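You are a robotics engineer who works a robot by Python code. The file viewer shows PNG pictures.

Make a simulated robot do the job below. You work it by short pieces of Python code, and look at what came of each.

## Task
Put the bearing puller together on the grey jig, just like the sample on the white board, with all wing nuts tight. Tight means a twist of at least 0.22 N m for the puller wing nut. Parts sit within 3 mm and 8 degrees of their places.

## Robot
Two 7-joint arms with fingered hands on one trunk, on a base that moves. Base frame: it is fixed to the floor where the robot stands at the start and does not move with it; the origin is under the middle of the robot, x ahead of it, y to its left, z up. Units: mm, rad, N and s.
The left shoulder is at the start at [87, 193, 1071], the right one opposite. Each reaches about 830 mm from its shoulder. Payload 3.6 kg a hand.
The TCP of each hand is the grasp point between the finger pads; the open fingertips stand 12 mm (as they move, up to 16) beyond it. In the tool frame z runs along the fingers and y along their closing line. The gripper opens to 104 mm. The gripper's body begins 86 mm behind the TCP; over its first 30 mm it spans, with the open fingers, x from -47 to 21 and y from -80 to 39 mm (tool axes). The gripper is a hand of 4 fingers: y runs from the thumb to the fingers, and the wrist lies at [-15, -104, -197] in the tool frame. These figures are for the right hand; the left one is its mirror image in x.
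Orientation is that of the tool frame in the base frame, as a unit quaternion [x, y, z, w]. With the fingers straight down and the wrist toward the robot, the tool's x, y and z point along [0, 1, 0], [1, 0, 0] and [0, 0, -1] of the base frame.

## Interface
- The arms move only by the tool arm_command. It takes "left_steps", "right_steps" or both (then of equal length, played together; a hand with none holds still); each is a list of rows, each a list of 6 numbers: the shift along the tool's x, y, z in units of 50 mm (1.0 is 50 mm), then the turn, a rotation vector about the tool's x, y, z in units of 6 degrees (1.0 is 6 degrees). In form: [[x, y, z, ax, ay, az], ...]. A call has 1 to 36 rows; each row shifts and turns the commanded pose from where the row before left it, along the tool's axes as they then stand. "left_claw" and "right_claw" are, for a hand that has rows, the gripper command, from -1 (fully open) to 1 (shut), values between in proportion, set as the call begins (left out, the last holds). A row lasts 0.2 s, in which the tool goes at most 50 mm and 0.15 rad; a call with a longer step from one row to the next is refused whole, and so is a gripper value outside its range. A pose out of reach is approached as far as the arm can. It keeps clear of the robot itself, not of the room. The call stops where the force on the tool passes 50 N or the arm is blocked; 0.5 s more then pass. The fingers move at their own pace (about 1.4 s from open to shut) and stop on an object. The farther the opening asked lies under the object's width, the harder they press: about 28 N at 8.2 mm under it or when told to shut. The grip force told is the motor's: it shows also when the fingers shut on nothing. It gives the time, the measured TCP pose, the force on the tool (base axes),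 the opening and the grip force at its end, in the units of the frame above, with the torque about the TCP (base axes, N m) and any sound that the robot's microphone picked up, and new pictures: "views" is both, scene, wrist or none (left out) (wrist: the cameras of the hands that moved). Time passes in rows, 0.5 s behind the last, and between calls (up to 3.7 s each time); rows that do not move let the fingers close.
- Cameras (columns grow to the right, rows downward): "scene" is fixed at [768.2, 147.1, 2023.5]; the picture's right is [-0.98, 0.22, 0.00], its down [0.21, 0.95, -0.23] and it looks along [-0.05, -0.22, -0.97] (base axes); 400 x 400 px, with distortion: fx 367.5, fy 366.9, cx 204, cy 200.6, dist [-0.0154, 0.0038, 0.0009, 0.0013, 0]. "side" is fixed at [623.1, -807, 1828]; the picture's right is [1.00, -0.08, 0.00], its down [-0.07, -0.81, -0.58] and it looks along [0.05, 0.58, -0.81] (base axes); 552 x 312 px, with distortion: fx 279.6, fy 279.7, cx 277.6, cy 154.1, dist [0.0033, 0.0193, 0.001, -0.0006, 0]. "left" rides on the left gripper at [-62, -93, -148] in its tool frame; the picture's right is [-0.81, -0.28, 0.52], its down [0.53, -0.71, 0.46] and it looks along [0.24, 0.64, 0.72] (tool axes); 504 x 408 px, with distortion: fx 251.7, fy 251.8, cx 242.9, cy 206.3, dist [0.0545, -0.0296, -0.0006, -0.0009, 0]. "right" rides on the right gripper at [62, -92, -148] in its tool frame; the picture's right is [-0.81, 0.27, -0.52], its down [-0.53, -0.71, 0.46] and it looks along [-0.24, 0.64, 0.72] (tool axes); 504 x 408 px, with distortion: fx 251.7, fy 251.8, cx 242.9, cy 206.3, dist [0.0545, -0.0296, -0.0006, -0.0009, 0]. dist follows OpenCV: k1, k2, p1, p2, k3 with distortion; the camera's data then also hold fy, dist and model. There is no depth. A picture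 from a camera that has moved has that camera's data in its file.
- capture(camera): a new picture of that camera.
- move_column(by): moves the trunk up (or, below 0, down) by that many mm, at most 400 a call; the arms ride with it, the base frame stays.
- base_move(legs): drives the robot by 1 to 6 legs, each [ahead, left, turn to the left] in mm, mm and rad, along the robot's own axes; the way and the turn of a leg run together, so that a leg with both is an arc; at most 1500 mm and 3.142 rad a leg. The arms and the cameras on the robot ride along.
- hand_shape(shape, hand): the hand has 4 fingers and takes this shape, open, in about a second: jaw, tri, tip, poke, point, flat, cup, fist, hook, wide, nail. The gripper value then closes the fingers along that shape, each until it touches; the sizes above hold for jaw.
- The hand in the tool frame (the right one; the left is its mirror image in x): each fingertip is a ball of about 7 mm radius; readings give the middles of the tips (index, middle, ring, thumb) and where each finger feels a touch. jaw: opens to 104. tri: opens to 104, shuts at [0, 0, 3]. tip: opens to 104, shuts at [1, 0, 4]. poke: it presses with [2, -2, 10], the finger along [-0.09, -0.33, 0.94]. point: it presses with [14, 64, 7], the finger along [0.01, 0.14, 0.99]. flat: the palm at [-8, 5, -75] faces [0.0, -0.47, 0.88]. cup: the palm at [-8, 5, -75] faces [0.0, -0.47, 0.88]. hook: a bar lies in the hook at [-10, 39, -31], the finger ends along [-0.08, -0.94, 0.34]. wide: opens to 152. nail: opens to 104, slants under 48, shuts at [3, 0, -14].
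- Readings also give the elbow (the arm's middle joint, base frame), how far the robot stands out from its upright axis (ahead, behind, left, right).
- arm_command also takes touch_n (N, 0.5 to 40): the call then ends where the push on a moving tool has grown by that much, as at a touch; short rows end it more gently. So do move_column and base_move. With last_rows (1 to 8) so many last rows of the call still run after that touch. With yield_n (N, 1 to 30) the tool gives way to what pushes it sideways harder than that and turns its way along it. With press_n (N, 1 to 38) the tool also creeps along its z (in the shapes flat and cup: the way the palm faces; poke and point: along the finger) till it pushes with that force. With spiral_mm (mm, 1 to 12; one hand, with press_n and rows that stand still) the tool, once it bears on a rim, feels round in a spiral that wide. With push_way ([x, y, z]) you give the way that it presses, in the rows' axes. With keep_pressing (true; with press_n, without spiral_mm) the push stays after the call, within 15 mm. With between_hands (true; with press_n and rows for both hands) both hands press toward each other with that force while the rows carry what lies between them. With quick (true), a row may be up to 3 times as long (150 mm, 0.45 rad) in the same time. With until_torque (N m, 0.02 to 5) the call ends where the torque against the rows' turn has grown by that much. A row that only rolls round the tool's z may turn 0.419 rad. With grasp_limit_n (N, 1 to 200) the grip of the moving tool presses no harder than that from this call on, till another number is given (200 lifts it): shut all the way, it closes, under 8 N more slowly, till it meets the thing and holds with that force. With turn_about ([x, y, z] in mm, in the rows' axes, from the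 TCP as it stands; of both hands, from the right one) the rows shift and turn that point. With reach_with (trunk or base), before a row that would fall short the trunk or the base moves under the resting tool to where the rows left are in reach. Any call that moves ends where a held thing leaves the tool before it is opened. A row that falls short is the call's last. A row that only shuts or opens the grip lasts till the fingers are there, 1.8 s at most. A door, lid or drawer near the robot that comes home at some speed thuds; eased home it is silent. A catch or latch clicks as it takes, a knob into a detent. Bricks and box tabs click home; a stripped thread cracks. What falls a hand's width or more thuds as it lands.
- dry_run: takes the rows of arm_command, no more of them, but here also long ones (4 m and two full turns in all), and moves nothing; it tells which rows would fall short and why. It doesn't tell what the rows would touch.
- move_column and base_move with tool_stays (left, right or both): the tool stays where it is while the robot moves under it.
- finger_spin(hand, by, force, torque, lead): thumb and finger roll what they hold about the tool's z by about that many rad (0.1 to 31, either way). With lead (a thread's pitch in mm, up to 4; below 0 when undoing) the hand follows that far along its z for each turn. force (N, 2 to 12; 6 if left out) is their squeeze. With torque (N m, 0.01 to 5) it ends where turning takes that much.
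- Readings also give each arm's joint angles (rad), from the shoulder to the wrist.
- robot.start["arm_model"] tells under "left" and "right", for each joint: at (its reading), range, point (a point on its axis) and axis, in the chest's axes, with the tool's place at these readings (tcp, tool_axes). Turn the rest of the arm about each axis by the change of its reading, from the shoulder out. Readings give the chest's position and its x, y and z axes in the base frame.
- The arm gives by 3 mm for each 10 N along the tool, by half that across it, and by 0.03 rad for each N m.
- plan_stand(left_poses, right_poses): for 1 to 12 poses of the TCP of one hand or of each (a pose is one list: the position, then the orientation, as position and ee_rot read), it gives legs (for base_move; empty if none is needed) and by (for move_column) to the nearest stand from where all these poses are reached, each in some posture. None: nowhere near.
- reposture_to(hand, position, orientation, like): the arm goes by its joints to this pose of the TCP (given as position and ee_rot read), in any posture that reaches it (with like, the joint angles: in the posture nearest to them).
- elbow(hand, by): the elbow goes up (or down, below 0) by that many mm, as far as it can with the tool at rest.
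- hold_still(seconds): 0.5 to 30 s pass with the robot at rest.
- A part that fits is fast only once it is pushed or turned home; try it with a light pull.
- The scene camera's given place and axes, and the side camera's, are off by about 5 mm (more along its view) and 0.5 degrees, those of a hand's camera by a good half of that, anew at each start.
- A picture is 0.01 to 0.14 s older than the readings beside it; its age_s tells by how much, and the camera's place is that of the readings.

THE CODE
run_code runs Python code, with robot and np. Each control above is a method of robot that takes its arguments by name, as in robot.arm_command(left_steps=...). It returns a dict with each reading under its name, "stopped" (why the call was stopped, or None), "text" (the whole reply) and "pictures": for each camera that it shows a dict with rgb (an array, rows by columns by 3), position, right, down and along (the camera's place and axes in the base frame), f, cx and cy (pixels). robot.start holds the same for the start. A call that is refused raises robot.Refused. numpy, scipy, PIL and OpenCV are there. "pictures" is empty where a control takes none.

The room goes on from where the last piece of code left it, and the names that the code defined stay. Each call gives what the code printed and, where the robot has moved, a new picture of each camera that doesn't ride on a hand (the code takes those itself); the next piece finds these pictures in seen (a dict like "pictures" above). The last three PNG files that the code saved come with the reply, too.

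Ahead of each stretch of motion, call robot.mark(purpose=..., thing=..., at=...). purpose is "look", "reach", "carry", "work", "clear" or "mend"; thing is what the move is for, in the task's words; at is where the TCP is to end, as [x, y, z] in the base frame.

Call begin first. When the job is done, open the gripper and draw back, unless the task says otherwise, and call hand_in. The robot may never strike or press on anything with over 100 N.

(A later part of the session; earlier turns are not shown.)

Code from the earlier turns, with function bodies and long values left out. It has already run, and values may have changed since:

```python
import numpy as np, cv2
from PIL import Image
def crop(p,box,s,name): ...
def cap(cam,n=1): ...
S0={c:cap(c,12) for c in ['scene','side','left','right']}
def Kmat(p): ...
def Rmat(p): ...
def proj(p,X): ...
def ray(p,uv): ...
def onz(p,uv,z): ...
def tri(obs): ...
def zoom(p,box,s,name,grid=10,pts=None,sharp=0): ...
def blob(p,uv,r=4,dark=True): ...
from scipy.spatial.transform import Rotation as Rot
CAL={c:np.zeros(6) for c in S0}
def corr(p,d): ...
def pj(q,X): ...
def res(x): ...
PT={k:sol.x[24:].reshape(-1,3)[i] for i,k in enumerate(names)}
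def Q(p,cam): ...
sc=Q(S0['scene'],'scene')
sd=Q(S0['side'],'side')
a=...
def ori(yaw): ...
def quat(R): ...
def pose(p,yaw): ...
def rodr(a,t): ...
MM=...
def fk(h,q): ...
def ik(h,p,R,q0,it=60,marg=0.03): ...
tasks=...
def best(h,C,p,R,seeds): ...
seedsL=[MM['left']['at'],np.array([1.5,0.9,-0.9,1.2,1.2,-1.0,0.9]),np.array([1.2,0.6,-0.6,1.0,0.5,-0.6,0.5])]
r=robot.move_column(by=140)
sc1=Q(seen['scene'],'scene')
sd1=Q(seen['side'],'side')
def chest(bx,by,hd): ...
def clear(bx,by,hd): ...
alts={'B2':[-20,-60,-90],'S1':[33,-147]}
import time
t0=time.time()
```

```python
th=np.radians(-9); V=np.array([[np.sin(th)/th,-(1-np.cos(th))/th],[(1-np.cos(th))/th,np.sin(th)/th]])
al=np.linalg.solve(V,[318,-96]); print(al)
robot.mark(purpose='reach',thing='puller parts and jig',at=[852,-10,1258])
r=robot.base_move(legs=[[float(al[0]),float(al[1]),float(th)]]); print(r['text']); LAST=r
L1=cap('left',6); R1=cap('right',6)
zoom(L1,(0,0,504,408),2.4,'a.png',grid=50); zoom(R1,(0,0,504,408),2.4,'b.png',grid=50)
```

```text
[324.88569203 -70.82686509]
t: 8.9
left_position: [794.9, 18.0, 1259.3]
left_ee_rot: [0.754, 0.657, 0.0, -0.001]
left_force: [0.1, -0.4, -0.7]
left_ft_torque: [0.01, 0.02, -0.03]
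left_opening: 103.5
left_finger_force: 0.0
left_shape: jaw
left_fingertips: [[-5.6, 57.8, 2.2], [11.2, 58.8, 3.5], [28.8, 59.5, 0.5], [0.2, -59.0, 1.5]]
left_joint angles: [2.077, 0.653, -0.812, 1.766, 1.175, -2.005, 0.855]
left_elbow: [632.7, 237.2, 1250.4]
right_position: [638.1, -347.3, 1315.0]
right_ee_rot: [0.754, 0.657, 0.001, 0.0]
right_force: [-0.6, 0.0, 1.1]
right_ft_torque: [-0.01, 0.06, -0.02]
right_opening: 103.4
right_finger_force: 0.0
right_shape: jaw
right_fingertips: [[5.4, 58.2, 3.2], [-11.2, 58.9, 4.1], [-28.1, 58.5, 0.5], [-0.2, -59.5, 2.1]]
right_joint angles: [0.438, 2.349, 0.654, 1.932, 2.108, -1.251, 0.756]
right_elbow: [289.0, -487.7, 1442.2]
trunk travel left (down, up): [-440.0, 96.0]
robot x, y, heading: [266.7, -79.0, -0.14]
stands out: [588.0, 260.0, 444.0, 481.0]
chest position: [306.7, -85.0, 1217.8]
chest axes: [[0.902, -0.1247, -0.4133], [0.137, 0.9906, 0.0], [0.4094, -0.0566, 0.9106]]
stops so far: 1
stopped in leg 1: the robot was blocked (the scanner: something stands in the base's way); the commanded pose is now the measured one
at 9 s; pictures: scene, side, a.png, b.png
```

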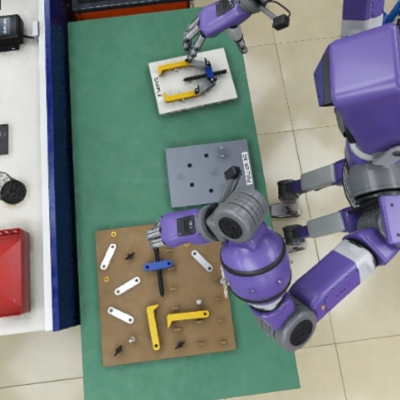

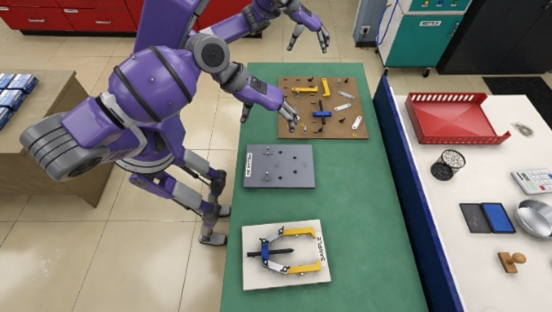

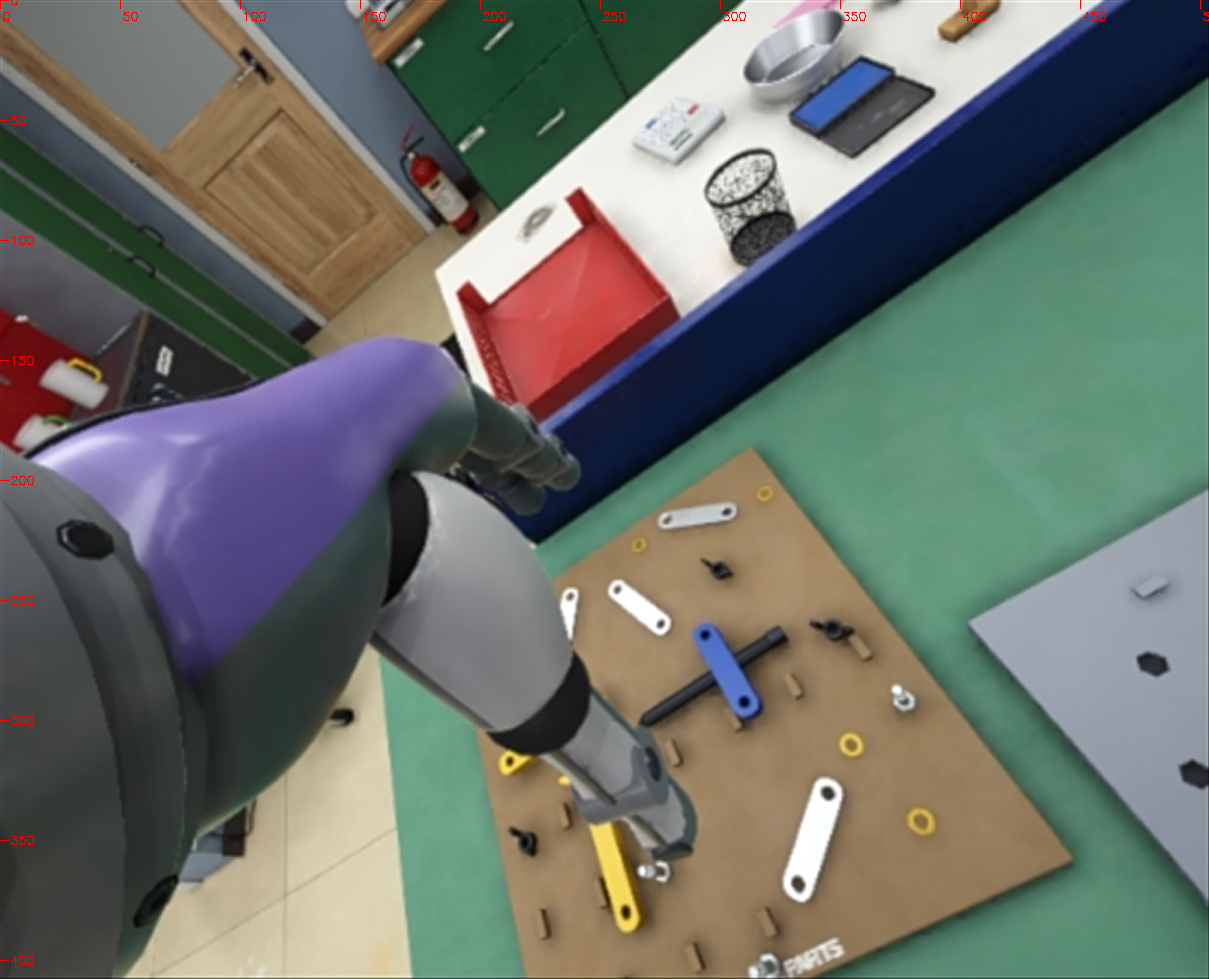

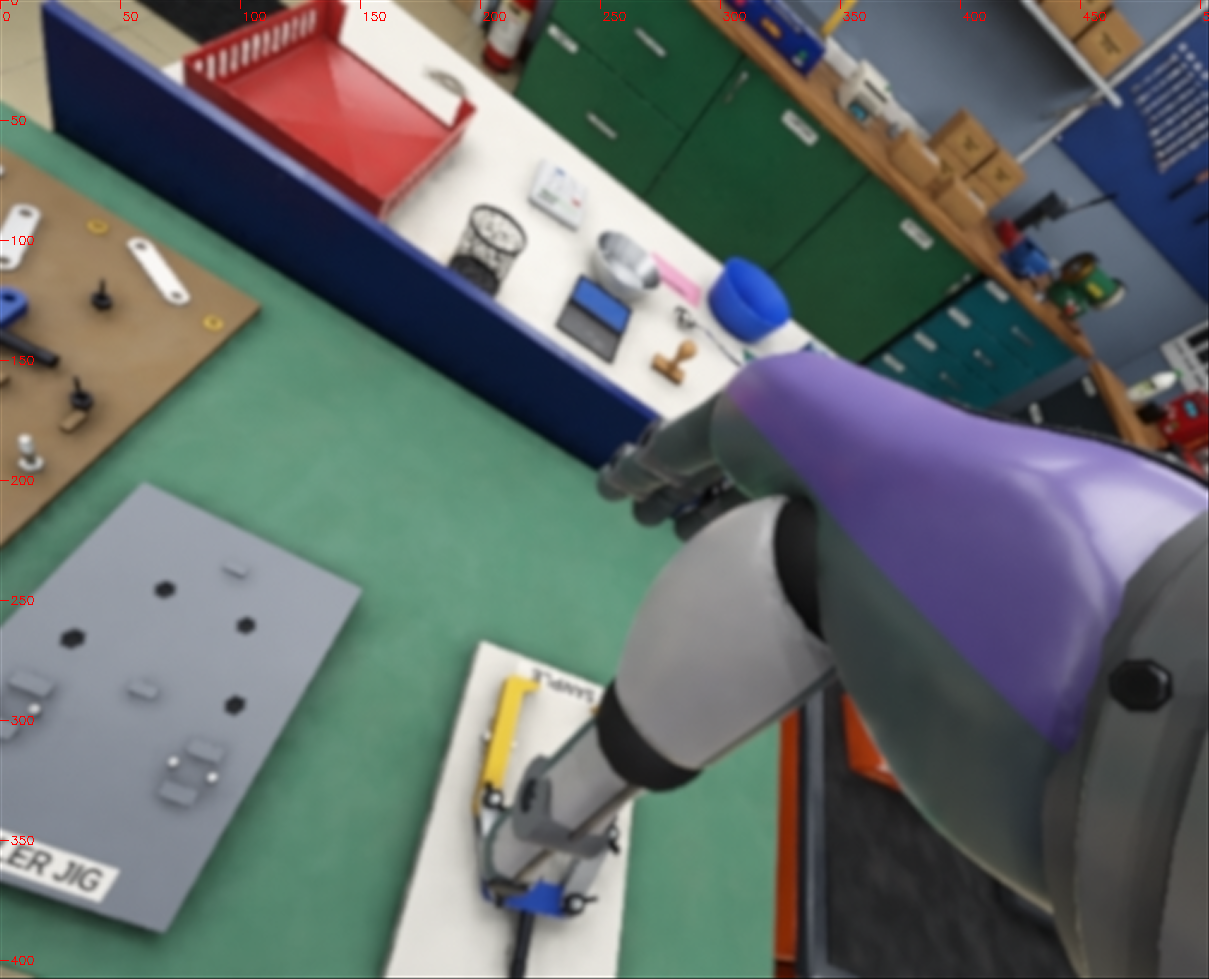

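```python
tasks['J1b']=((835,207,902),-98)
for hd,by,back in [(-8,-79,0),(-25,-79,0),(-30,-79,0),(-30,-40,0),(-35,-40,0),(-35,-10,0),(-40,-10,10),(-45,20,20)]:
    bx=266.7+(by+79)*0.094-back
    C=chest(bx,by,hd); s=''
    for k,(p,y) in tasks.items():
        os_=[best('left',C,p,ori(yy),seedsL[1:2]) for yy in alts.get(k,[y])]
        s+=f" {k}:"+'/'.join('X' if o is None else str(round(o[0],2)) for o in os_)
    print(round(bx),by,hd,'sh',(C[0]+C[1]@[20,192.6,0]).round(0),(C[0]+C[1]@[20,-192.6,0]).round(0),s)
```

```text
267 -79 -8 sh [ 352.  104. 1209.] [ 298. -278. 1209.]  B4:0.66 N3:X W4:X W3:0.42 S4:X S2:X S3:X S1:0.18/0.13 X:0.58 J1:0.05 J2:1.09 B2:0.22/0.48/0.7 pSL:0.64 pSR:0.7 pX:0.31 pJL:0.47 pJR:0.68 nut:0.65 J1b:0.39
267 -79 -25 sh [ 401.   71. 1209.] [ 238. -278. 1209.]  B4:1.03 N3:0.61 W4:0.86 W3:1.05 S4:0.66 S2:0.29 S3:0.78 S1:0.2/0.27 X:0.71 J1:0.16 J2:1.04 B2:0.1/0.36/0.47 pSL:0.73 pSR:0.54 pX:0.22 pJL:0.25 pJR:0.46 nut:0.41 J1b:0.59
267 -79 -30 sh [ 414.   58. 1209.] [ 221. -275. 1209.]  B4:1.09 N3:0.72 W4:0.97 W3:1.05 S4:0.65 S2:0.54 S3:0.9 S1:0.15/0.35 X:0.78 J1:0.25 J2:0.94 B2:0.08/0.34/0.38 pSL:0.66 pSR:0.47 pX:0.2 pJL:0.19 pJR:0.39 nut:0.34 J1b:0.46
270 -40 -30 sh [ 417.   97. 1209.] [ 225. -236. 1209.]  B4:1.19 N3:0.87 W4:0.99 W3:1.03 S4:0.58 S2:0.69 S3:0.92 S1:0.17/0.36 X:0.81 J1:0.14 J2:0.91 B2:X/0.25/0.45 pSL:0.72 pSR:0.56 pX:0.18 pJL:0.24 pJR:0.48 nut:0.44 J1b:0.51
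270 -40 -35 sh [ 429.   84. 1209.] [ 208. -231. 1209.]  B4:1.04 N3:0.94 W4:1.04 W3:1.03 S4:0.59 S2:0.79 S3:1.02 S1:0.12/0.47 X:0.85 J1:0.25 J2:0.83 B2:X/0.24/0.43 pSL:0.65 pSR:0.49 pX:0.16 pJL:0.18 pJR:0.42 nut:0.37 J1b:0.24
273 -10 -35 sh [ 432.  114. 1209.] [ 211. -201. 1209.]  B4:1.06 N3:1.03 W4:1.0 W3:1.01 S4:0.54 S2:0.86 S3:1.03 S1:0.13/0.46 X:0.92 J1:0.16 J2:0.82 B2:X/0.18/0.38 pSL:0.7 pSR:0.56 pX:0.15 pJL:0.22 pJR:0.5 nut:0.46 J1b:0.3
263 -10 -40 sh [ 432.  100. 1209.] [ 184. -195. 1209.]  B4:0.94 N3:1.0 W4:1.04 W3:1.03 S4:0.58 S2:0.85 S3:1.04 S1:0.13/0.56 X:0.77 J1:0.27 J2:0.75 B2:X/0.2/0.4 pSL:0.66 pSR:0.52 pX:0.16 pJL:0.19 pJR:0.45 nut:0.41 J1b:0.16
256 20 -45 sh [ 434.  115. 1209.] [ 161. -158. 1209.]  B4:0.86 N3:1.04 W4:1.04 W3:1.04 S4:0.57 S2:0.89 S3:1.04 S1:0.14/0.65 X:0.67 J1:0.3 J2:0.69 B2:X/0.17/0.37 pSL:0.69 pSR:0.56 pX:0.17 pJL:0.22 pJR:0.49 nut:0.46 J1b:0.13
at 9 s; pictures: none, as the robot has not moved
```

```python
def leg_to(x,y,hd):
    x0,y0,h0=LAST['robot x, y, heading']; th=np.radians(hd)-h0
    d=rodr([0,0,1],-h0)[:2,:2]@[x-x0,y-y0]
    V=np.eye(2) if abs(th)<1e-4 else np.array([[np.sin(th)/th,-(1-np.cos(th))/th],[(1-np.cos(th))/th,np.sin(th)/th]])
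    al=np.linalg.solve(V,d); return [float(al[0]),float(al[1]),float(th)]
LAST=r
lg=leg_to(265,-55,-32); print(lg)
robot.mark(purpose='reach',thing='puller parts and jig',at=[787,-181,1259])
r=robot.base_move(legs=[lg]); print(r['text']); LAST=r
L2=cap('left',6); R2=cap('right',6)
zoom(L2,(0,0,504,408),2.4,'a.png',grid=50); zoom(R2,(0,0,504,408),2.4,'b.png',grid=50)
```

```text
[-9.88202472538222, 22.130506591915616, -0.41850536063818544]
t: 10.8
left_position: [786.7, -180.6, 1258.9]
left_ee_rot: [0.873, 0.487, 0.0, -0.001]
left_force: [0.0, 0.1, -0.3]
left_ft_torque: [0.02, 0.0, -0.01]
left_opening: 103.5
left_finger_force: 0.0
left_shape: jaw
left_fingertips: [[-5.6, 57.8, 2.2], [11.2, 58.8, 3.5], [28.8, 59.5, 0.5], [0.2, -59.0, 1.5]]
left_joint angles: [2.077, 0.653, -0.812, 1.766, 1.175, -2.005, 0.855]
left_elbow: [728.4, 87.0, 1247.8]
right_position: [497.0, -448.4, 1316.8]
right_ee_rot: [0.873, 0.488, 0.0, 0.001]
right_force: [-0.4, 0.1, -0.4]
right_ft_torque: [0.03, -0.02, -0.01]
right_opening: 103.4
right_finger_force: 0.0
right_shape: jaw
right_fingertips: [[5.4, 58.2, 3.2], [-11.2, 58.9, 4.1], [-28.1, 58.5, 0.5], [-0.2, -59.5, 2.1]]
right_joint angles: [0.438, 2.349, 0.654, 1.932, 2.108, -1.251, 0.756]
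right_elbow: [119.6, -438.0, 1439.4]
trunk travel left (down, up): [-440.0, 96.0]
robot x, y, heading: [264.2, -52.2, -0.551]
stands out: [588.0, 260.0, 444.0, 481.0]
chest position: [298.9, -74.9, 1217.8]
chest axes: [[0.7746, -0.4788, -0.4132], [0.5257, 0.8507, -0.0002], [0.3516, -0.2171, 0.9106]]
stops so far: 1
at 11 s; pictures: scene, side, a.png, b.png
```

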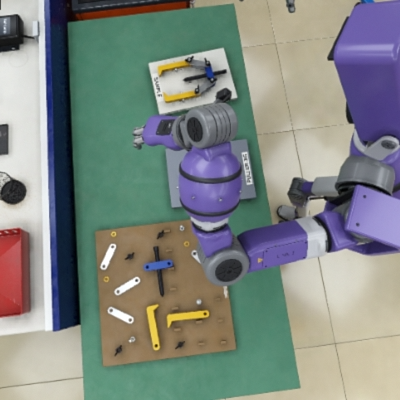

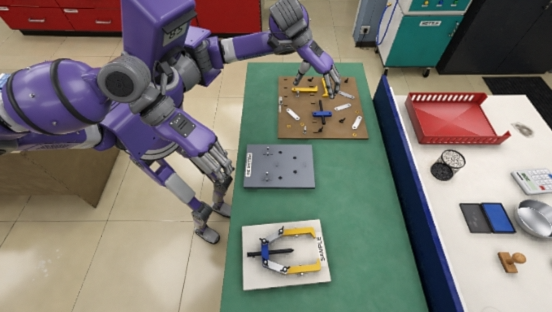

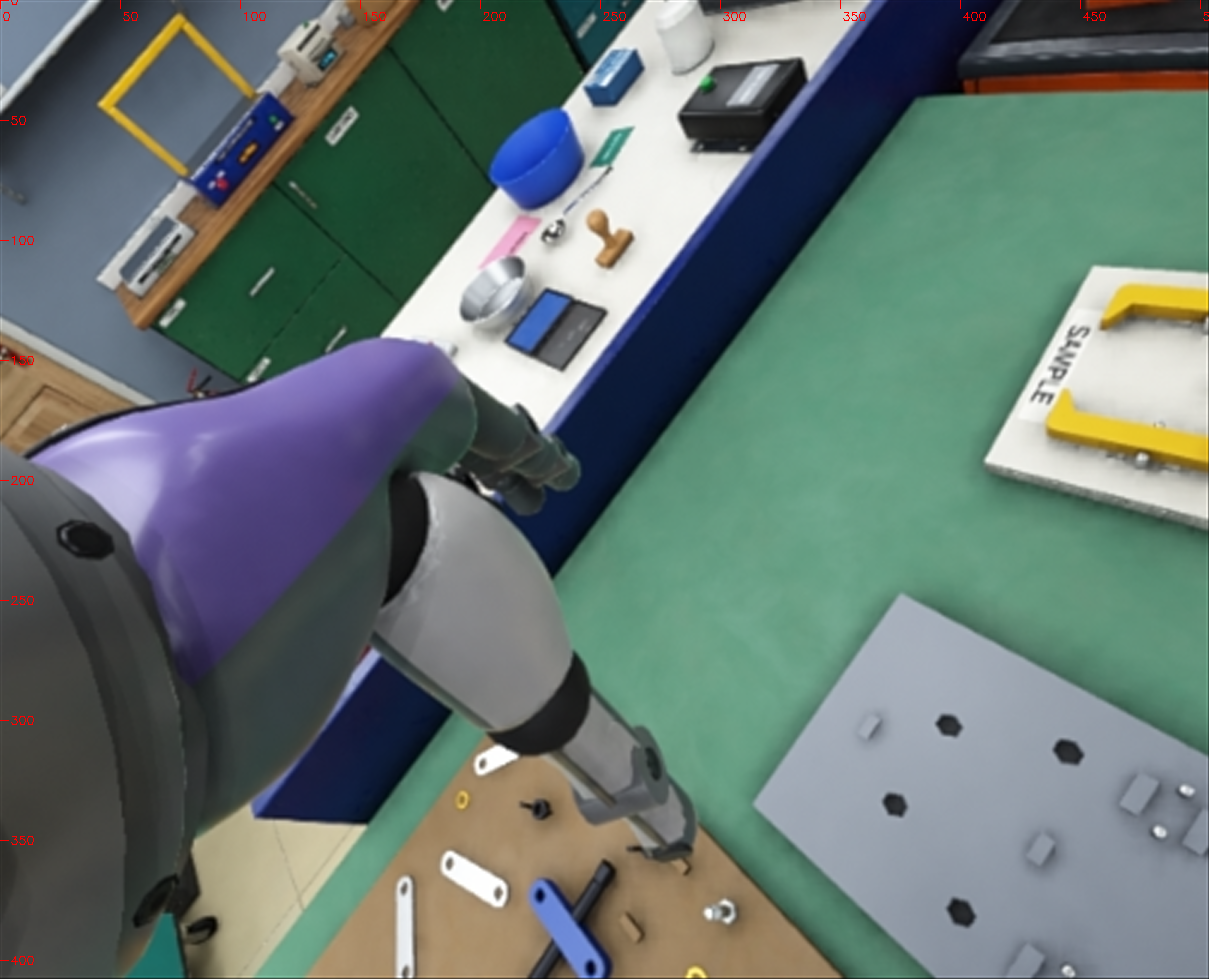

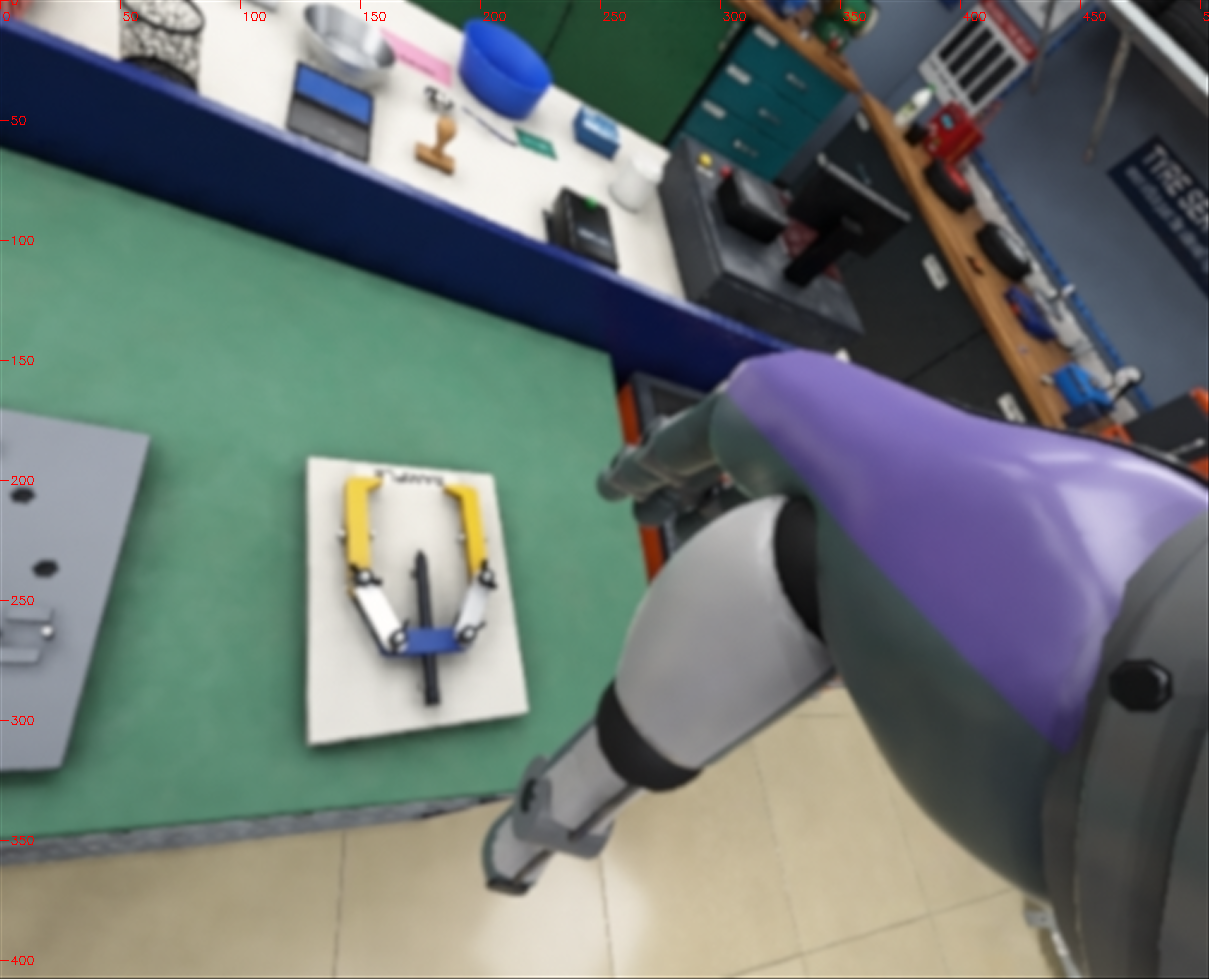

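```python
def cur(h,r=None):
    r=r or LAST
    return np.array(r[h+'_position'],float),Rot.from_quat(r[h+'_ee_rot']).as_matrix()
def chest_now():
    return np.array(LAST['chest position']),np.array(LAST['chest axes']).T
print(LAST['left_ee_rot'],LAST['left_position'],L2['position'],L2['right'])
# nominal camera mounts in the tool frame
MOUNT={}
for h,pics in [('left',[(S0['left'],robot.start),(L2,LAST)]),('right',[(S0['right'],robot.start),(R2,LAST)])]:
    for p,rd in pics:
        t,R=cur(h,rd); m=(R.T@(p['position']-t),Rmat(p)@R); print(h,m[0].round(2),m[1].round(4).tolist())
    MOUNT[h]=m
def camat(h,t,R,cal=True):
    p=dict(S0[h]); p['position']=t+R@MOUNT[h][0]; p['right'],p['down'],p['along']=MOUNT[h][1]@R.T
    return corr(p,CAL[h]) if cal else p
HP=np.array([[6,66,10],[-35,66,8],[0,-67,9],[24,40,-60],[-47,40,-60],[0,-68,-60],[-15,-104,-197],[62,-92,-148]],float)
from scipy.optimize import minimize
def designR(campos,targets,box,zmin,avoid,R0):
    C=chest_now(); qs=[np.array(LAST['right_joint angles'])]
    def f(x,ret=False):
        R=Rot.from_rotvec(x).as_matrix()@R0; t=campos-R@MOUNT['right'][0]
        uv=pj(camat('right',t,R),np.array(targets,float)); hp=t+HP@R.T
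        c=np.sum(np.clip(box[0]-uv[:,0],0,None)**2+np.clip(uv[:,0]-box[2],0,None)**2+np.clip(box[1]-uv[:,1],0,None)**2+np.clip(uv[:,1]-box[3],0,None)**2)
        c+=np.sum(np.clip(zmin-hp[:,2],0,None)**2)*3+30*np.sum(x**2)
        dmin=1e9
        for a,rad in avoid:
            d=np.linalg.norm(hp[:,:2]-a,axis=1); c+=np.sum(np.clip(rad-d,0,None)**2); dmin=min(dmin,d.min())
        if ret: return t,R,uv,hp,dmin
        return c
    s=minimize(f,np.zeros(3),method='Nelder-Mead',options=dict(xatol=1e-3,fatol=1e-2,initial_simplex=np.r_[np.zeros((1,3)),0.4*np.eye(3)]))
    t,R,uv,hp,dm=f(s.x,True); q,e,pts=ik('right',C[1].T@(t-C[0]),C[1].T@R,qs[0],it=200)
    print('cost',round(s.fun,1),'tcp',t.round(0),'z',R[:,2].round(2),'y',R[:,1].round(2),'uv',uv.round(0).tolist(),'zmin',hp[:,2].min().round(0),'d',round(dm),'ik',round(e,4),q.round(2),'elbow',(C[0]+C[1]@pts[3]).round(0))
    return t,R
samp=[(662,-605,920),(604,-579,920),(604,-514,920),(662,-486,920)]
TS,RS=designR(np.array([520,-440,1015.]),samp,(25,60,205,385),975,[],ori(-32))
jigp=[(690,-148,935),(745,-180,935),(739,-246,935),(679,-267,935),(679,-267,900),(690,-148,900),(600,-140,900),(760,-265,900)]
TO,RO=designR(np.array([560,-385,1035.]),jigp,(15,40,215,390),975,[((679,-267),150),((739,-246),150)],ori(20))
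```

```text
[0.873, 0.487, 0.0, -0.001] [786.7, -180.6, 1258.9] [ 675.6 -185.5 1407.2] [-0.6612 -0.5436 -0.5169]
left [ -62.31  -92.29 -150.04] [[-0.8093, -0.2758, 0.5186], [0.5337, -0.714, 0.4532], [0.2453, 0.6436, 0.725]]
left [ -62.39  -92.22 -148.2 ] [[-0.8105, -0.2761, 0.5166], [0.5332, -0.7128, 0.4556], [0.2424, 0.6447, 0.725]]
right [  61.8   -92.02 -148.74] [[-0.8098, 0.2736, -0.519], [-0.5337, -0.7108, 0.4581], [-0.2436, 0.648, 0.7217]]
right [  61.23  -91.6  -148.22] [[-0.8108, 0.2765, -0.5159], [-0.532, -0.7157, 0.4525], [-0.2442, 0.6413, 0.7274]]
cost 28.1 tcp [ 602. -605. 1005.] z [ 0.13 -0.8  -0.59] y [ 0.92 -0.12  0.36] uv [[139.0, 207.0], [107.0, 255.0], [25.0, 189.0], [28.0, 60.0]] zmin 975.0 d 1000000000 ik 0.0004 [-0.59  2.47  0.39  2.11  0.08 -1.29  1.6 ] elbow [ 311. -525. 1319.]
cost 15670.1 tcp [ 737. -384.  982.] z [ 0.6  -0.02 -0.8 ] y [0.66 0.58 0.48] uv [[7.0, 5.0], [88.0, 80.0], [114.0, 138.0], [54.0, 135.0], [14.0, 167.0], [-24.0, 37.0], [158.0, 154.0], [112.0, 183.0]] zmin 943.0 d 83 ik 0.0008 [-1.12  2.34  1.17  1.81 -0.27 -0.1   1.4 ] elbow [ 305. -548. 1204.]
at 11 s; pictures: none, as the robot has not moved
```

```python
MOUNT['left']=(np.array([-62,-92.3,-148.4]),Rmat(dict(right=[-0.810,-0.2755,0.5177],down=[0.5333,-0.7130,0.4552],along=[0.2438,0.6448,0.7244])))
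MOUNT['right']=(np.array([62,-92.3,-148.4]),Rmat(dict(right=[-0.810,0.2755,-0.5177],down=[-0.5333,-0.7130,0.4552],along=[-0.2438,0.6448,0.7244])))
HPc=np.array([[6,20,10],[-35,20,8],[0,-20,10],[24,45,-50],[-47,45,-50],[0,-60,-60],[-15,-104,-197],[62,-92,-148]],float)
def designObs(x0):
    C=chest_now(); box=(18,40,205,385)
    def f(x,ret=False):
        R=Rot.from_rotvec(x[:3]).as_matrix()@ori(0); cp=x[3:]*100; t=cp-R@MOUNT['right'][0]
        uv=pj(camat('right',t,R),np.array(jigp[:7],float)); hp=t+HPc@R.T
        c=np.sum(np.clip(box[0]-uv[:,0],0,None)**2+np.clip(uv[:,0]-box[2],0,None)**2+np.clip(box[1]-uv[:,1],0,None)**2+np.clip(uv[:,1]-box[3],0,None)**2)
        c+=np.sum(np.clip(972-hp[:,2],0,None)**2)*3+10*np.sum(x[:3]**2)
        for a in [(679,-267),(739,-246)]:
            d=np.linalg.norm(hp[:,:2]-a,axis=1); c+=np.sum(np.clip(np.array([125]*6+[220,175])-d,0,None)**2)
        v=cp-[712,-207,915]; dist=np.linalg.norm(v); el=np.degrees(np.arcsin(v[2]/dist)); az=np.degrees(np.arctan2(v[1],v[0]))
        c+=2*dist+np.clip(28-el,0,None)**2*10
        if ret: return t,R,uv,hp,cp,dist,el,az
        return c
    s=minimize(f,x0,method='BFGS'); t,R,uv,hp,cp,dist,el,az=f(s.x,True)
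    q,e,pts=ik('right',C[1].T@(t-C[0]),C[1].T@R,np.array(LAST['right_joint angles']),it=200)
    print(round(s.fun),'cam',cp.round(0),round(dist),round(el),round(az),'tcp',t.round(0),'z',R[:,2].round(2),'y',R[:,1].round(2),uv.round(0).tolist(),hp[:,2].min().round(0),'ik',round(e,4),q.round(2),(C[0]+C[1]@pts[3]).round(0))
    return t,R
o1=designObs(np.array([0,-.3,0,5.3,-4.0,10.6])); o2=designObs(np.array([0,-.3,0.7,6.3,-4.6,10.6])); o3=designObs(np.array([0,-.3,-0.5,4.8,-3.2,10.6]))
```

```text
575 cam [ 607. -108. 1129.] 258 56 137 tcp [ 735. -108.  995.] z [ 0.71 -0.56 -0.42] y [-0.2   0.41 -0.89] [[179.0, 175.0], [160.0, 234.0], [83.0, 241.0], [18.0, 186.0], [43.0, 168.0], [183.0, 158.0], [161.0, 40.0]] 972.0 ik 0.7278 [-1.12  2.54  1.45  2.32  0.98 -1.09 -1.19] [ 364. -523. 1212.]
3723 cam [ 557. -416. 1036.] 287 25 -127 tcp [ 735. -405.  987.] z [ 0.61  0.03 -0.79] y [0.62 0.6  0.5 ] [[13.0, 8.0], [86.0, 78.0], [108.0, 129.0], [48.0, 117.0], [10.0, 148.0], [-16.0, 37.0], [8.0, 54.0]] 969.0 ik 0.0008 [-1.12  2.31  1.17  1.73  0.55  0.08  0.56] [ 296. -550. 1204.]
1070 cam [ 419. -347. 1086.] 368 28 -154 tcp [ 567. -394.  986.] z [ 0.31 -0.17 -0.93] y [0.9  0.37 0.24] [[123.0, 42.0], [169.0, 74.0], [196.0, 118.0], [180.0, 135.0], [161.0, 152.0], [107.0, 64.0], [18.0, 40.0]] 972.0 ik 0.0003 [-0.56  2.06  0.64  2.41  0.4  -0.52  1.02] [ 198. -553. 1280.]
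at 11 s; pictures: none, as the robot has not moved
```

```python
rng=np.random.default_rng(0); C=chest_now(); outs=[]
jp=np.array(jigp[:6],float)
for i in range(6000):
    az=rng.uniform(-175,-80); el=rng.uniform(20,45); dist=rng.uniform(250,370)
    v=np.array([np.cos(np.radians(el))*np.cos(np.radians(az)),np.cos(np.radians(el))*np.sin(np.radians(az)),np.sin(np.radians(el))])
    cp=np.array([712,-207,915])+dist*v
    u0,v0=rng.uniform(60,150),rng.uniform(120,330)
    dt=MOUNT['right'][1].T@np.array([(u0-242.9)/251.7,(v0-206.3)/251.8,1]); dt/=np.linalg.norm(dt)
    R,_=Rot.align_vectors([-v,[0,0,1]],[dt,[np.sin(a:=rng.uniform(-1.6,0.8)),np.cos(a),0]],weights=[1e4,1]); R=R.as_matrix()
    t=cp-R@MOUNT['right'][0]; hp=t+HPc@R.T
    if hp[:,2].min()<972: continue
    if min(np.min(np.linalg.norm(hp[:,:2]-a,axis=1)-np.array([118]*6+[220,175])) for a in [(679,-267),(739,-246),(634,-263)])<0: continue
    uv=pj(camat('right',t,R),jp)
    if uv[:,0].min()<15 or uv[:,0].max()>205 or uv[:,1].max()>390 or uv[:,1].min()<30: continue
    outs.append((np.linalg.norm(uv[1]-uv[3])*np.linalg.norm(uv[0]-uv[2]),dist,az,el,t,R,uv))
outs.sort(key=lambda o:-o[0]); print(len(outs)); good=[]
for o in outs[:40]:
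    t,R=o[4],o[5]; q,e,pts=ik('right',C[1].T@(t-C[0]),C[1].T@R,np.array(LAST['right_joint angles']),it=150)
    if e<2e-3:
        good.append(o); print(len(good)-1,np.round(o[:4]),t.round(0),'z',R[:,2].round(2),'y',R[:,1].round(2),o[6][:4].round(0).tolist(),q.round(2),(C[0]+C[1]@pts[3]).round(0))
```

```text
62
0 [8982.  347. -114.   43.] [ 747. -423. 1029.] z [ 0.2   0.01 -0.98] y [0.74 0.66 0.16] [[30.0, 59.0], [98.0, 97.0], [110.0, 142.0], [45.0, 154.0]] [-0.95  2.52  1.25  1.39  2.25 -0.69 -0.86] [ 355. -525. 1252.]
1 [6486.  345. -136.   29.] [ 661. -425.  998.] z [ 0.43  0.06 -0.9 ] y [0.8  0.43 0.41] [[32.0, 69.0], [98.0, 104.0], [128.0, 145.0], [92.0, 157.0]] [-0.74  2.19  0.79  1.96  0.78  0.01  0.69] [ 249. -554. 1269.]
2 [6162.  369. -128.   41.] [ 639. -422. 1002.] z [-0.07  0.14 -0.99] y [ 0.92  0.4  -0.  ] [[85.0, 85.0], [143.0, 94.0], [173.0, 129.0], [144.0, 157.0]] [-0.73  2.34  0.93  1.73  2.21 -0.63 -0.37] [ 290. -542. 1289.]
3 [6049.  351. -114.   35.] [ 723. -418.  995.] z [ 0.14  0.44 -0.88] y [0.85 0.4  0.34] [[25.0, 169.0], [92.0, 174.0], [119.0, 202.0], [69.0, 230.0]] [-1.12  2.44  1.26  1.3   2.75 -0.71 -1.  ] [ 335. -537. 1207.]
4 [6023.  366. -117.   43.] [ 701. -421. 1017.] z [ 0.    0.14 -0.99] y [0.81 0.58 0.09] [[77.0, 103.0], [135.0, 120.0], [155.0, 157.0], [110.0, 179.0]] [-0.91  2.47  1.16  1.42  2.38 -0.8  -0.75] [ 340. -530. 1259.]
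at 11 s; pictures: none, as the robot has not moved
```

```python
TO,RO=good[1][4],good[1][5]
outs=[]; t0,R0=cur('right'); sp=np.array(samp,float)
for i in range(8000):
    az=rng.uniform(120,220); el=rng.uniform(25,40); dist=rng.uniform(170,205)
    v=np.array([np.cos(np.radians(el))*np.cos(np.radians(az)),np.cos(np.radians(el))*np.sin(np.radians(az)),np.sin(np.radians(el))])
    cp=np.array([630,-546,920])+dist*v
    u0,v0=rng.uniform(60,150),rng.uniform(150,330)
    dt=MOUNT['right'][1].T@np.array([(u0-242.9)/251.7,(v0-206.3)/251.8,1]); dt/=np.linalg.norm(dt)
    R,_=Rot.align_vectors([-v,[0,0,1]],[dt,[np.sin(a:=rng.uniform(-1.2,0.8)),np.cos(a),0]],weights=[1e4,1]); R=R.as_matrix()
    t=cp-R@MOUNT['right'][0]; hp=t+HPc@R.T
    if hp[:,2].min()<972: continue
    uv=pj(camat('right',t,R),sp)
    if uv[:,0].min()<15 or uv[:,0].max()>205 or uv[:,1].max()>390 or uv[:,1].min()<30: continue
    ang=Rot.from_matrix(R0.T@R).magnitude()+Rot.from_matrix(RO.T@R).magnitude()
    outs.append((ang+dist/100,dist,az,el,t,R,uv))
outs.sort(key=lambda o:o[0]); goodS=[]
for o in outs[:8]:
    t,R=o[4],o[5]; q,e,pts=ik('right',C[1].T@(t-C[0]),C[1].T@R,np.array(LAST['right_joint angles']),it=150)
    if e<2e-3:
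        goodS.append(o); print(len(goodS)-1,np.round(o[:4],1),t.round(0),'z',R[:,2].round(2),'y',R[:,1].round(2),o[6][:4].round(0).tolist(),q.round(2),(C[0]+C[1]@pts[3]).round(0),(t+R@[-15,-104,-197]).round(0))
from scipy.spatial.transform import Slerp
def mkpath(t0,R0,wps,v=36,w=0.13,blend=25,nmin=2):
    """poses along rounded way points, eased at both ends"""
    Ps=[np.array(t0,float)]+[np.array(p,float) for p,_ in wps]; Rs=[R0]+[R for _,R in wps]
    dp=[];dr=[]
    for i in range(len(Ps)-1):
        rv=Rot.from_matrix(Rs[i+1]@Rs[i].T).as_rotvec()
        c=max(np.linalg.norm(Ps[i+1]-Ps[i])/v,np.linalg.norm(rv)/w,1e-3); n=max(2,int(c*20))
        for k in range(n):
            s=k/n; dp.append(Ps[i]+s*(Ps[i+1]-Ps[i])); dr.append(Rot.from_rotvec(s*rv).as_matrix()@Rs[i])
    dp.append(Ps[-1]); dr.append(Rs[-1]); dp=np.array(dp); dr=np.array(dr); N=len(dp)
    b=int(blend/v*20)
    if len(Ps)>2 and b>0:
        sp_=dp.copy(); sr=dr.copy()
        for i in range(N):
            k=min(b,i,N-1-i); sp_[i]=dp[i-k:i+k+1].mean(0); U,_,V=np.linalg.svd(dr[i-k:i+k+1].mean(0)); sr[i]=U@V
        dp,dr=sp_,sr
    rots=Rot.from_matrix(dr); seg=np.maximum(np.linalg.norm(np.diff(dp,axis=0),axis=1)/v,(rots[:-1].inv()*rots[1:]).magnitude()/w)+1e-9
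    S=np.r_[0,np.cumsum(seg)]; L=S[-1]
    n=max(nmin,int(np.ceil(L+(1.6 if L>1.5 else 0))))
    wt=np.minimum(np.minimum(np.arange(1,n+1)/2.2,np.arange(n,0,-1)/2.6),1.0)
    while L/wt.sum()>1.05:
        n+=1; wt=np.minimum(np.minimum(np.arange(1,n+1)/2.2,np.arange(n,0,-1)/2.6),1.0)
    ss=np.clip(np.cumsum(wt)/wt.sum()*L,0,L); sl=Slerp(S,rots)
    return [(np.array([np.interp(s,S,dp[:,j]) for j in range(3)]),sl(s).as_matrix()) for s in ss]
def torows(t0,R0,poses):
    rows=[]; t,R=t0,R0
    for p,Rn in poses:
        rows.append([float(x) for x in np.r_[R.T@(p-t)/50,Rot.from_matrix(R.T@Rn).as_rotvec()/np.radians(6)]]); t,R=p,Rn
    return rows
def yawof(R): return np.degrees(np.arctan2(R[1,1],R[0,1]))
def show(r,h='left'):
    t,R=cur(h,r); ex=[l for l in r['text'].split('\n') if not l.startswith(('left_','right_','chest','trunk','robot x','stands','stops so far','t:'))]
    print(h,'t',r['t'],t.round(1),'yaw',round(yawof(R),1),'tilt',np.degrees(R[:2,2]).round(2),'F',r[h+'_force'],'T',r[h+'_ft_torque'],'open',r[h+'_opening'],'grip',r[h+'_finger_force'],'|',' / '.join(ex))
LOG=[]
def cmd(h,rows,claw=None,**kw):
    global LAST
    a={h+'_steps':rows}
    if claw is not None: a[h+'_claw']=float(claw)
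    r=robot.arm_command(**a,**kw); LAST=r; LOG.append(r); show(r,h); return r
def plan(h,wps,**kw):
    t,R=cur(h); return torows(t,R,mkpath(t,R,wps,**kw))
def dry(h,rows):
    x=robot.dry_run(**{h+'_steps':rows}); print('dry',len(rows),x['text']); return x
TS,RS=goodS[0][4],goodS[0][5]
rows=plan('right',[(TS,RS)]); x=dry('right',rows); print(x.keys())
```

```text
0 [  3.3 183.5 169.6  39.6] [ 657. -591.  992.] z [ 0.56 -0.28 -0.78] y [0.82 0.31 0.48] [[174.0, 310.0], [116.0, 347.0], [33.0, 252.0], [74.0, 181.0]] [-1.12  1.97  1.19  1.76 -0.29 -0.08  1.38] [ 191. -561. 1202.] [ 462. -580. 1100.]
1 [  3.3 175.9 149.   39.4] [ 656. -589.  993.] z [ 0.48 -0.46 -0.75] y [0.87 0.11 0.48] [[171.0, 305.0], [129.0, 365.0], [28.0, 294.0], [48.0, 187.0]] [-0.86  2.08  0.82  1.92 -0.26 -0.57  1.55] [ 219. -560. 1239.] [ 469. -523. 1097.]
2 [  3.3 184.2 180.   36.2] [ 657. -593.  994.] z [ 0.66 -0.13 -0.74] y [0.73 0.33 0.6 ] [[175.0, 325.0], [113.0, 355.0], [25.0, 258.0], [67.0, 200.0]] [-1.12  1.98  1.13  1.62  0.76  0.27  0.41] [ 194. -561. 1201.] [ 453. -616. 1082.]
3 [  3.3 173.9 167.   33.7] [ 661. -580.  993.] z [ 0.67 -0.25 -0.7 ] y [0.74 0.31 0.6 ] [[178.0, 336.0], [128.0, 380.0], [37.0, 279.0], [70.0, 204.0]] [-1.12  1.97  1.1   1.76 -1.36 -0.26  2.46] [ 192. -561. 1200.] [ 452. -575. 1074.]
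4 [  3.3 184.8 181.2  36.6] [ 658. -594.  995.] z [ 0.7  -0.   -0.72] y [0.7  0.18 0.69] [[187.0, 341.0], [128.0, 385.0], [17.0, 306.0], [51.0, 239.0]] [-1.11  2.    1.05  1.56  0.92  0.41  0.46] [ 201. -561. 1201.] [ 449. -627. 1067.]
5 [  3.3 181.9 168.3  34.7] [ 649. -593.  992.] z [ 0.62 -0.3  -0.73] y [0.79 0.26 0.56] [[172.0, 307.0], [123.0, 343.0], [35.0, 251.0], [65.0, 181.0]] [-1.12  1.94  1.13  1.8  -0.94 -0.21  2.04] [ 181. -560. 1200.] [ 446. -574. 1083.]
6 [  3.3 176.1 140.4  36.7] [ 651. -585.  992.] z [ 0.49 -0.47 -0.73] y [ 0.82 -0.04  0.57] [[178.0, 308.0], [154.0, 377.0], [48.0, 335.0], [37.0, 216.0]] [-0.82  2.13  0.72  1.98 -0.33 -0.8   1.78] [ 233. -559. 1246.] [ 465. -500. 1083.]
7 [  3.4 192.  182.7  38.6] [ 656. -586.  991.] z [ 0.6  -0.13 -0.79] y [0.75 0.44 0.49] [[181.0, 319.0], [116.0, 337.0], [52.0, 238.0], [99.0, 190.0]] [-0.76  2.13  0.64  1.59  0.88  0.37  0.37] [ 227. -558. 1256.] [ 464. -620. 1100.]
dry 13 every row is in reach
right fingertips at the last pose, as now bent (base frame): [[705.0, -569.0, 1014.0], [708.0, -585.0, 1021.0], [707.0, -599.0, 1031.0], [609.0, -610.0, 961.0]]
dict_keys(['stopped', 'text', 'every row is in reach', 'right fingertips at the last pose, as now bent (base frame)', 'pictures'])
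at 11 s; pictures: scene, side
```

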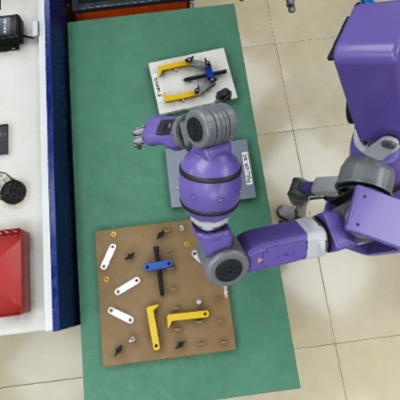

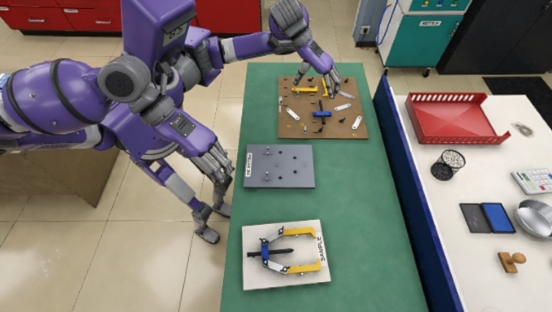

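```python
TS,RS=goodS[1][4]+[0,0,3],goodS[1][5]
rows=plan('right',[(TS,RS)]); x=dry('right',rows)
if 'every row is in reach' in x['text']:
    robot.mark(purpose='look',thing='sample on the white board',at=list(map(float,TS)))
    r=cmd('right',rows,claw=0.7)
    R3=cap('right',10); zoom(R3,(0,0,504,408),2.4,'a.png',grid=50); zoom(R3,(0,150,230,408),4.5,'b.png',grid=50,sharp=0.6)
    print(r['right_joint angles'],r['right_elbow'])
```

```text
dry 13 every row is in reach
right fingertips at the last pose, as now bent (base frame): [[708.0, -580.0, 1018.0], [707.0, -595.0, 1025.0], [702.0, -608.0, 1036.0], [605.0, -597.0, 965.0]]
right t 13.9 [ 651.9 -587.8  991.5] yaw 6.8 tilt [ 26.96 -26.31] F [-0.3, -0.4, 0.4] T [0.0, 0.03, 0.03] open 13.0 grip 0.0 | right joints allow a turn about the tool's z of: [2.094, -5.061]
[-0.826, 2.08, 0.782, 1.937, -0.267, -0.578, 1.562] [219.6, -560.3, 1243.0]
at 14 s; pictures: scene, side, a.png, b.png
```

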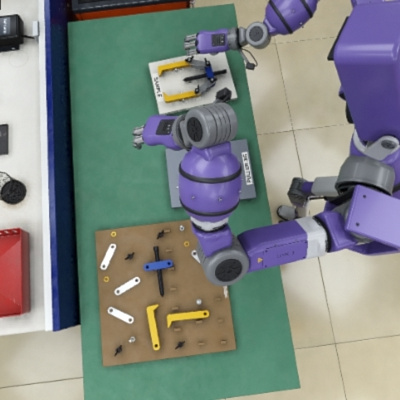

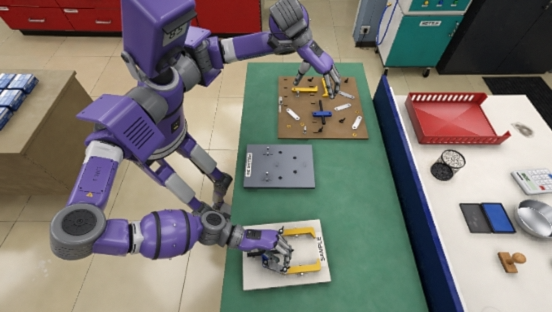

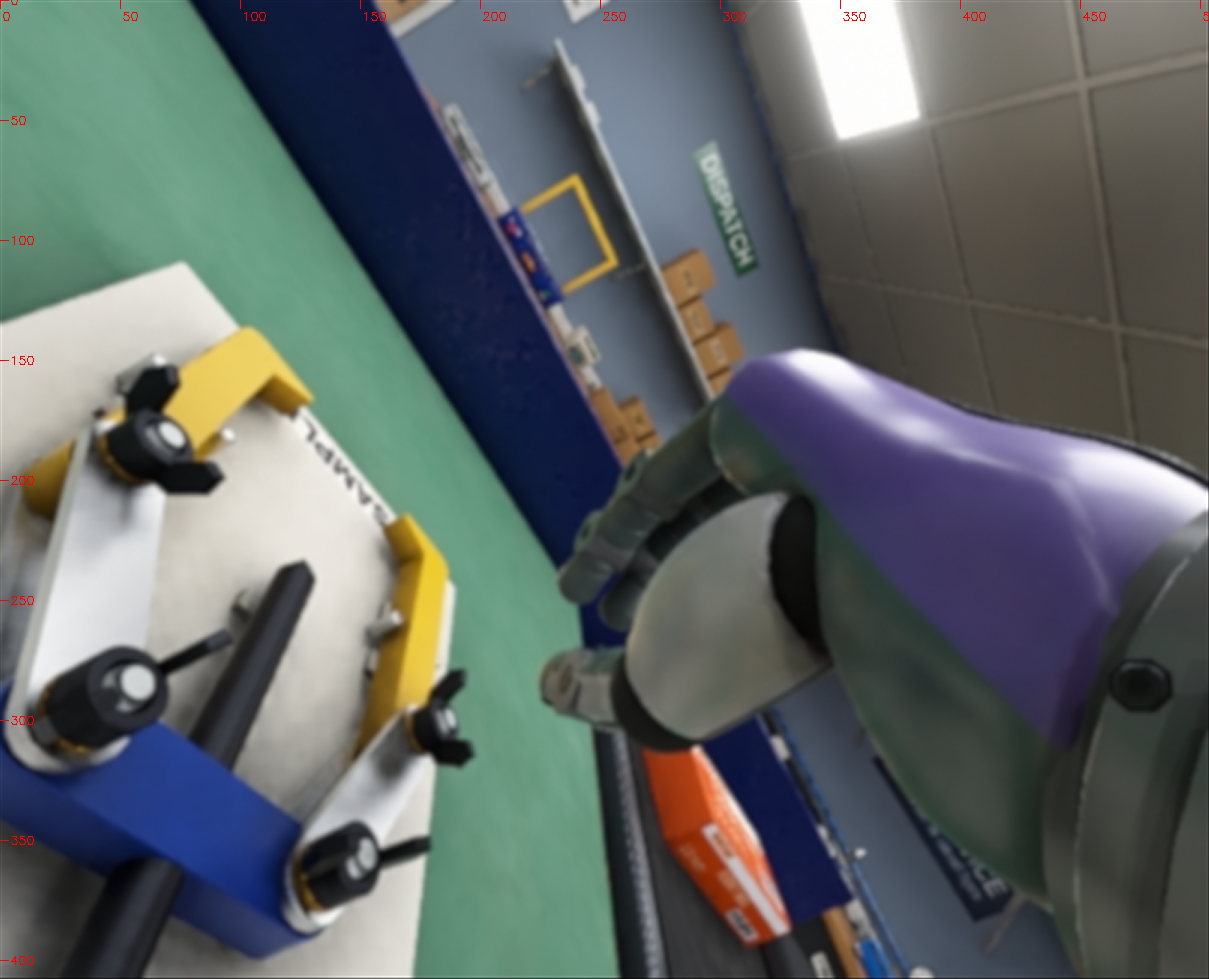

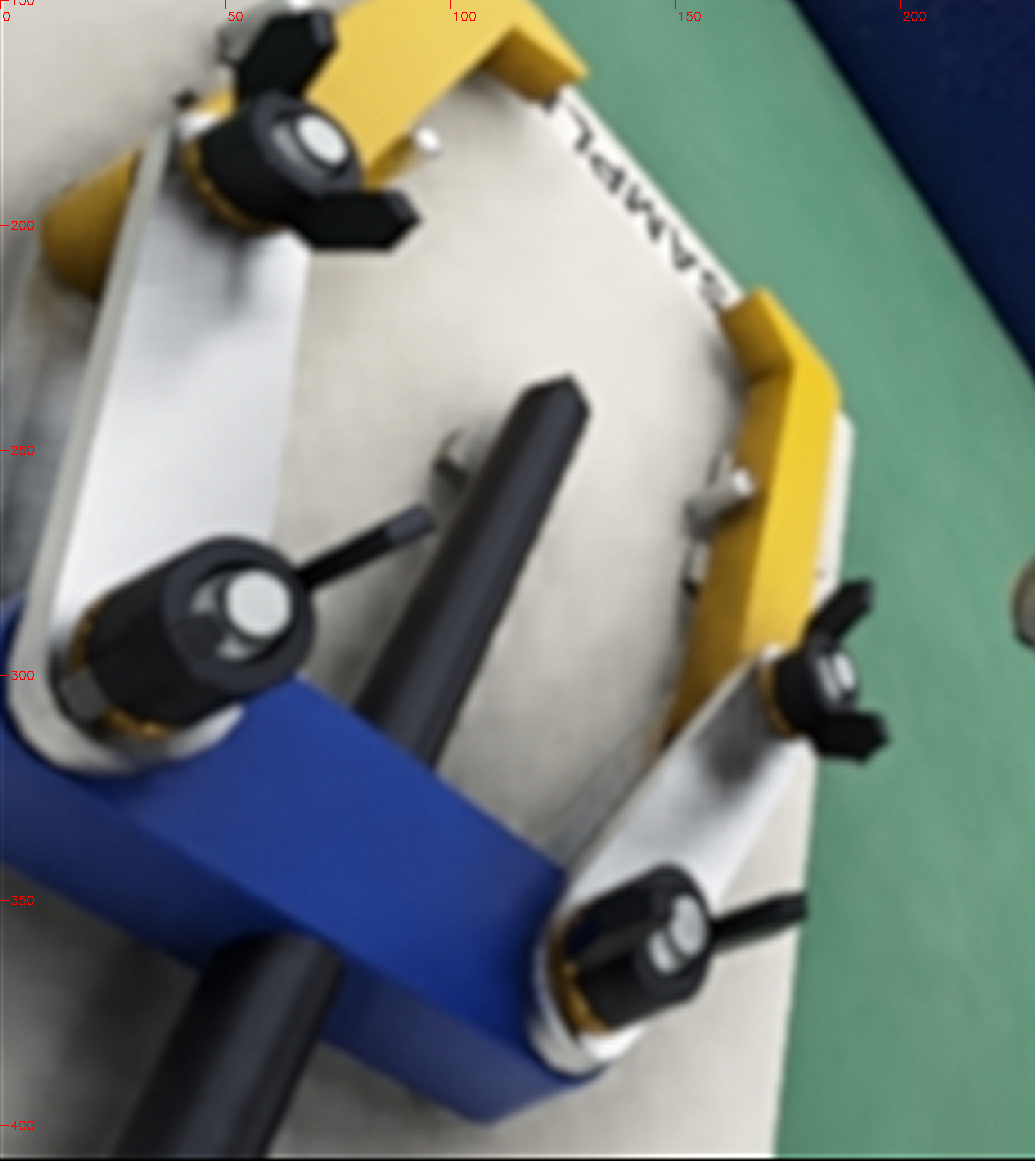

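```python
def ortho(q,c,z,half,s,name=None,grid=10,over=None,ret=False,gain=1.0):
    """top view on plane z: up = +x, left = +y"""
    hx,hy=(half,half) if np.isscalar(half) else half
    xs=c[0]+hx-np.arange(int(2*hx*s))/s; ys=c[1]+hy-np.arange(int(2*hy*s))/s
    X,Y=np.meshgrid(xs,ys,indexing='ij'); uv=pj(q,np.c_[X.ravel(),Y.ravel(),np.full(X.size,z)]).astype(np.float32)
    im=cv2.remap(q['f32'].astype(np.float32),uv[:,0].reshape(X.shape),uv[:,1].reshape(X.shape),cv2.INTER_CUBIC)
    im=np.ascontiguousarray(np.clip(im*gain,0,255).astype(np.uint8))
    if grid:
        for x in range(int(np.ceil((c[0]-hx)/grid))*grid,int(c[0]+hx),grid):
            r_=int(round((c[0]+hx-x)*s)); cv2.line(im,(0,r_),(8,r_),(255,0,0),1); cv2.putText(im,str(x),(10,r_+4),0,0.4,(255,0,0),1)
        for y in range(int(np.ceil((c[1]-hy)/grid))*grid,int(c[1]+hy),grid):
            c_=int(round((c[1]+hy-y)*s)); cv2.line(im,(c_,0),(c_,8),(255,0,0),1); cv2.putText(im,str(y),(c_-14,20),0,0.4,(255,0,0),1)
    if over is not None:
        for o in over:
            o=np.atleast_2d(o)
            if o.shape[1]==3: o=onz(q,pj(q,o),z)
            pp=np.c_[(c[1]+hy-o[:,1])*s,(c[0]+hx-o[:,0])*s]
            if len(pp)==1: cv2.drawMarker(im,tuple(np.round(pp[0]).astype(int).tolist()),(255,0,0),0,9,1)
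            else: cv2.polylines(im,[np.round(pp*16).astype(np.int32)],False,(255,0,0),1,cv2.LINE_AA,4)
    if name: Image.fromarray(im).save(name)
    if ret or not name: return im
def tile(ims,name,cols=4):
    h=max(i.shape[0] for i in ims); w=max(i.shape[1] for i in ims); rows=(len(ims)+cols-1)//cols
    T=np.zeros((rows*(h+4),min(cols,len(ims))*(w+4),3),np.uint8)
    for k,i in enumerate(ims): T[(k//cols)*(h+4):(k//cols)*(h+4)+i.shape[0],(k%cols)*(w+4):(k%cols)*(w+4)+i.shape[1]]=i
    Image.fromarray(T).save(name)
tile([ortho(Q(v,'left'),PT[k],900,15,10) for v in (L2,S0['left'],L1) for k in ['Lj','Lc','Rc','Rj']],'a.png')
ortho(Q(L1,'left'),(890,60),895,(200,170),3,'b.png',grid=20)
```

```text
at 14 s; pictures: a.png, b.png
```

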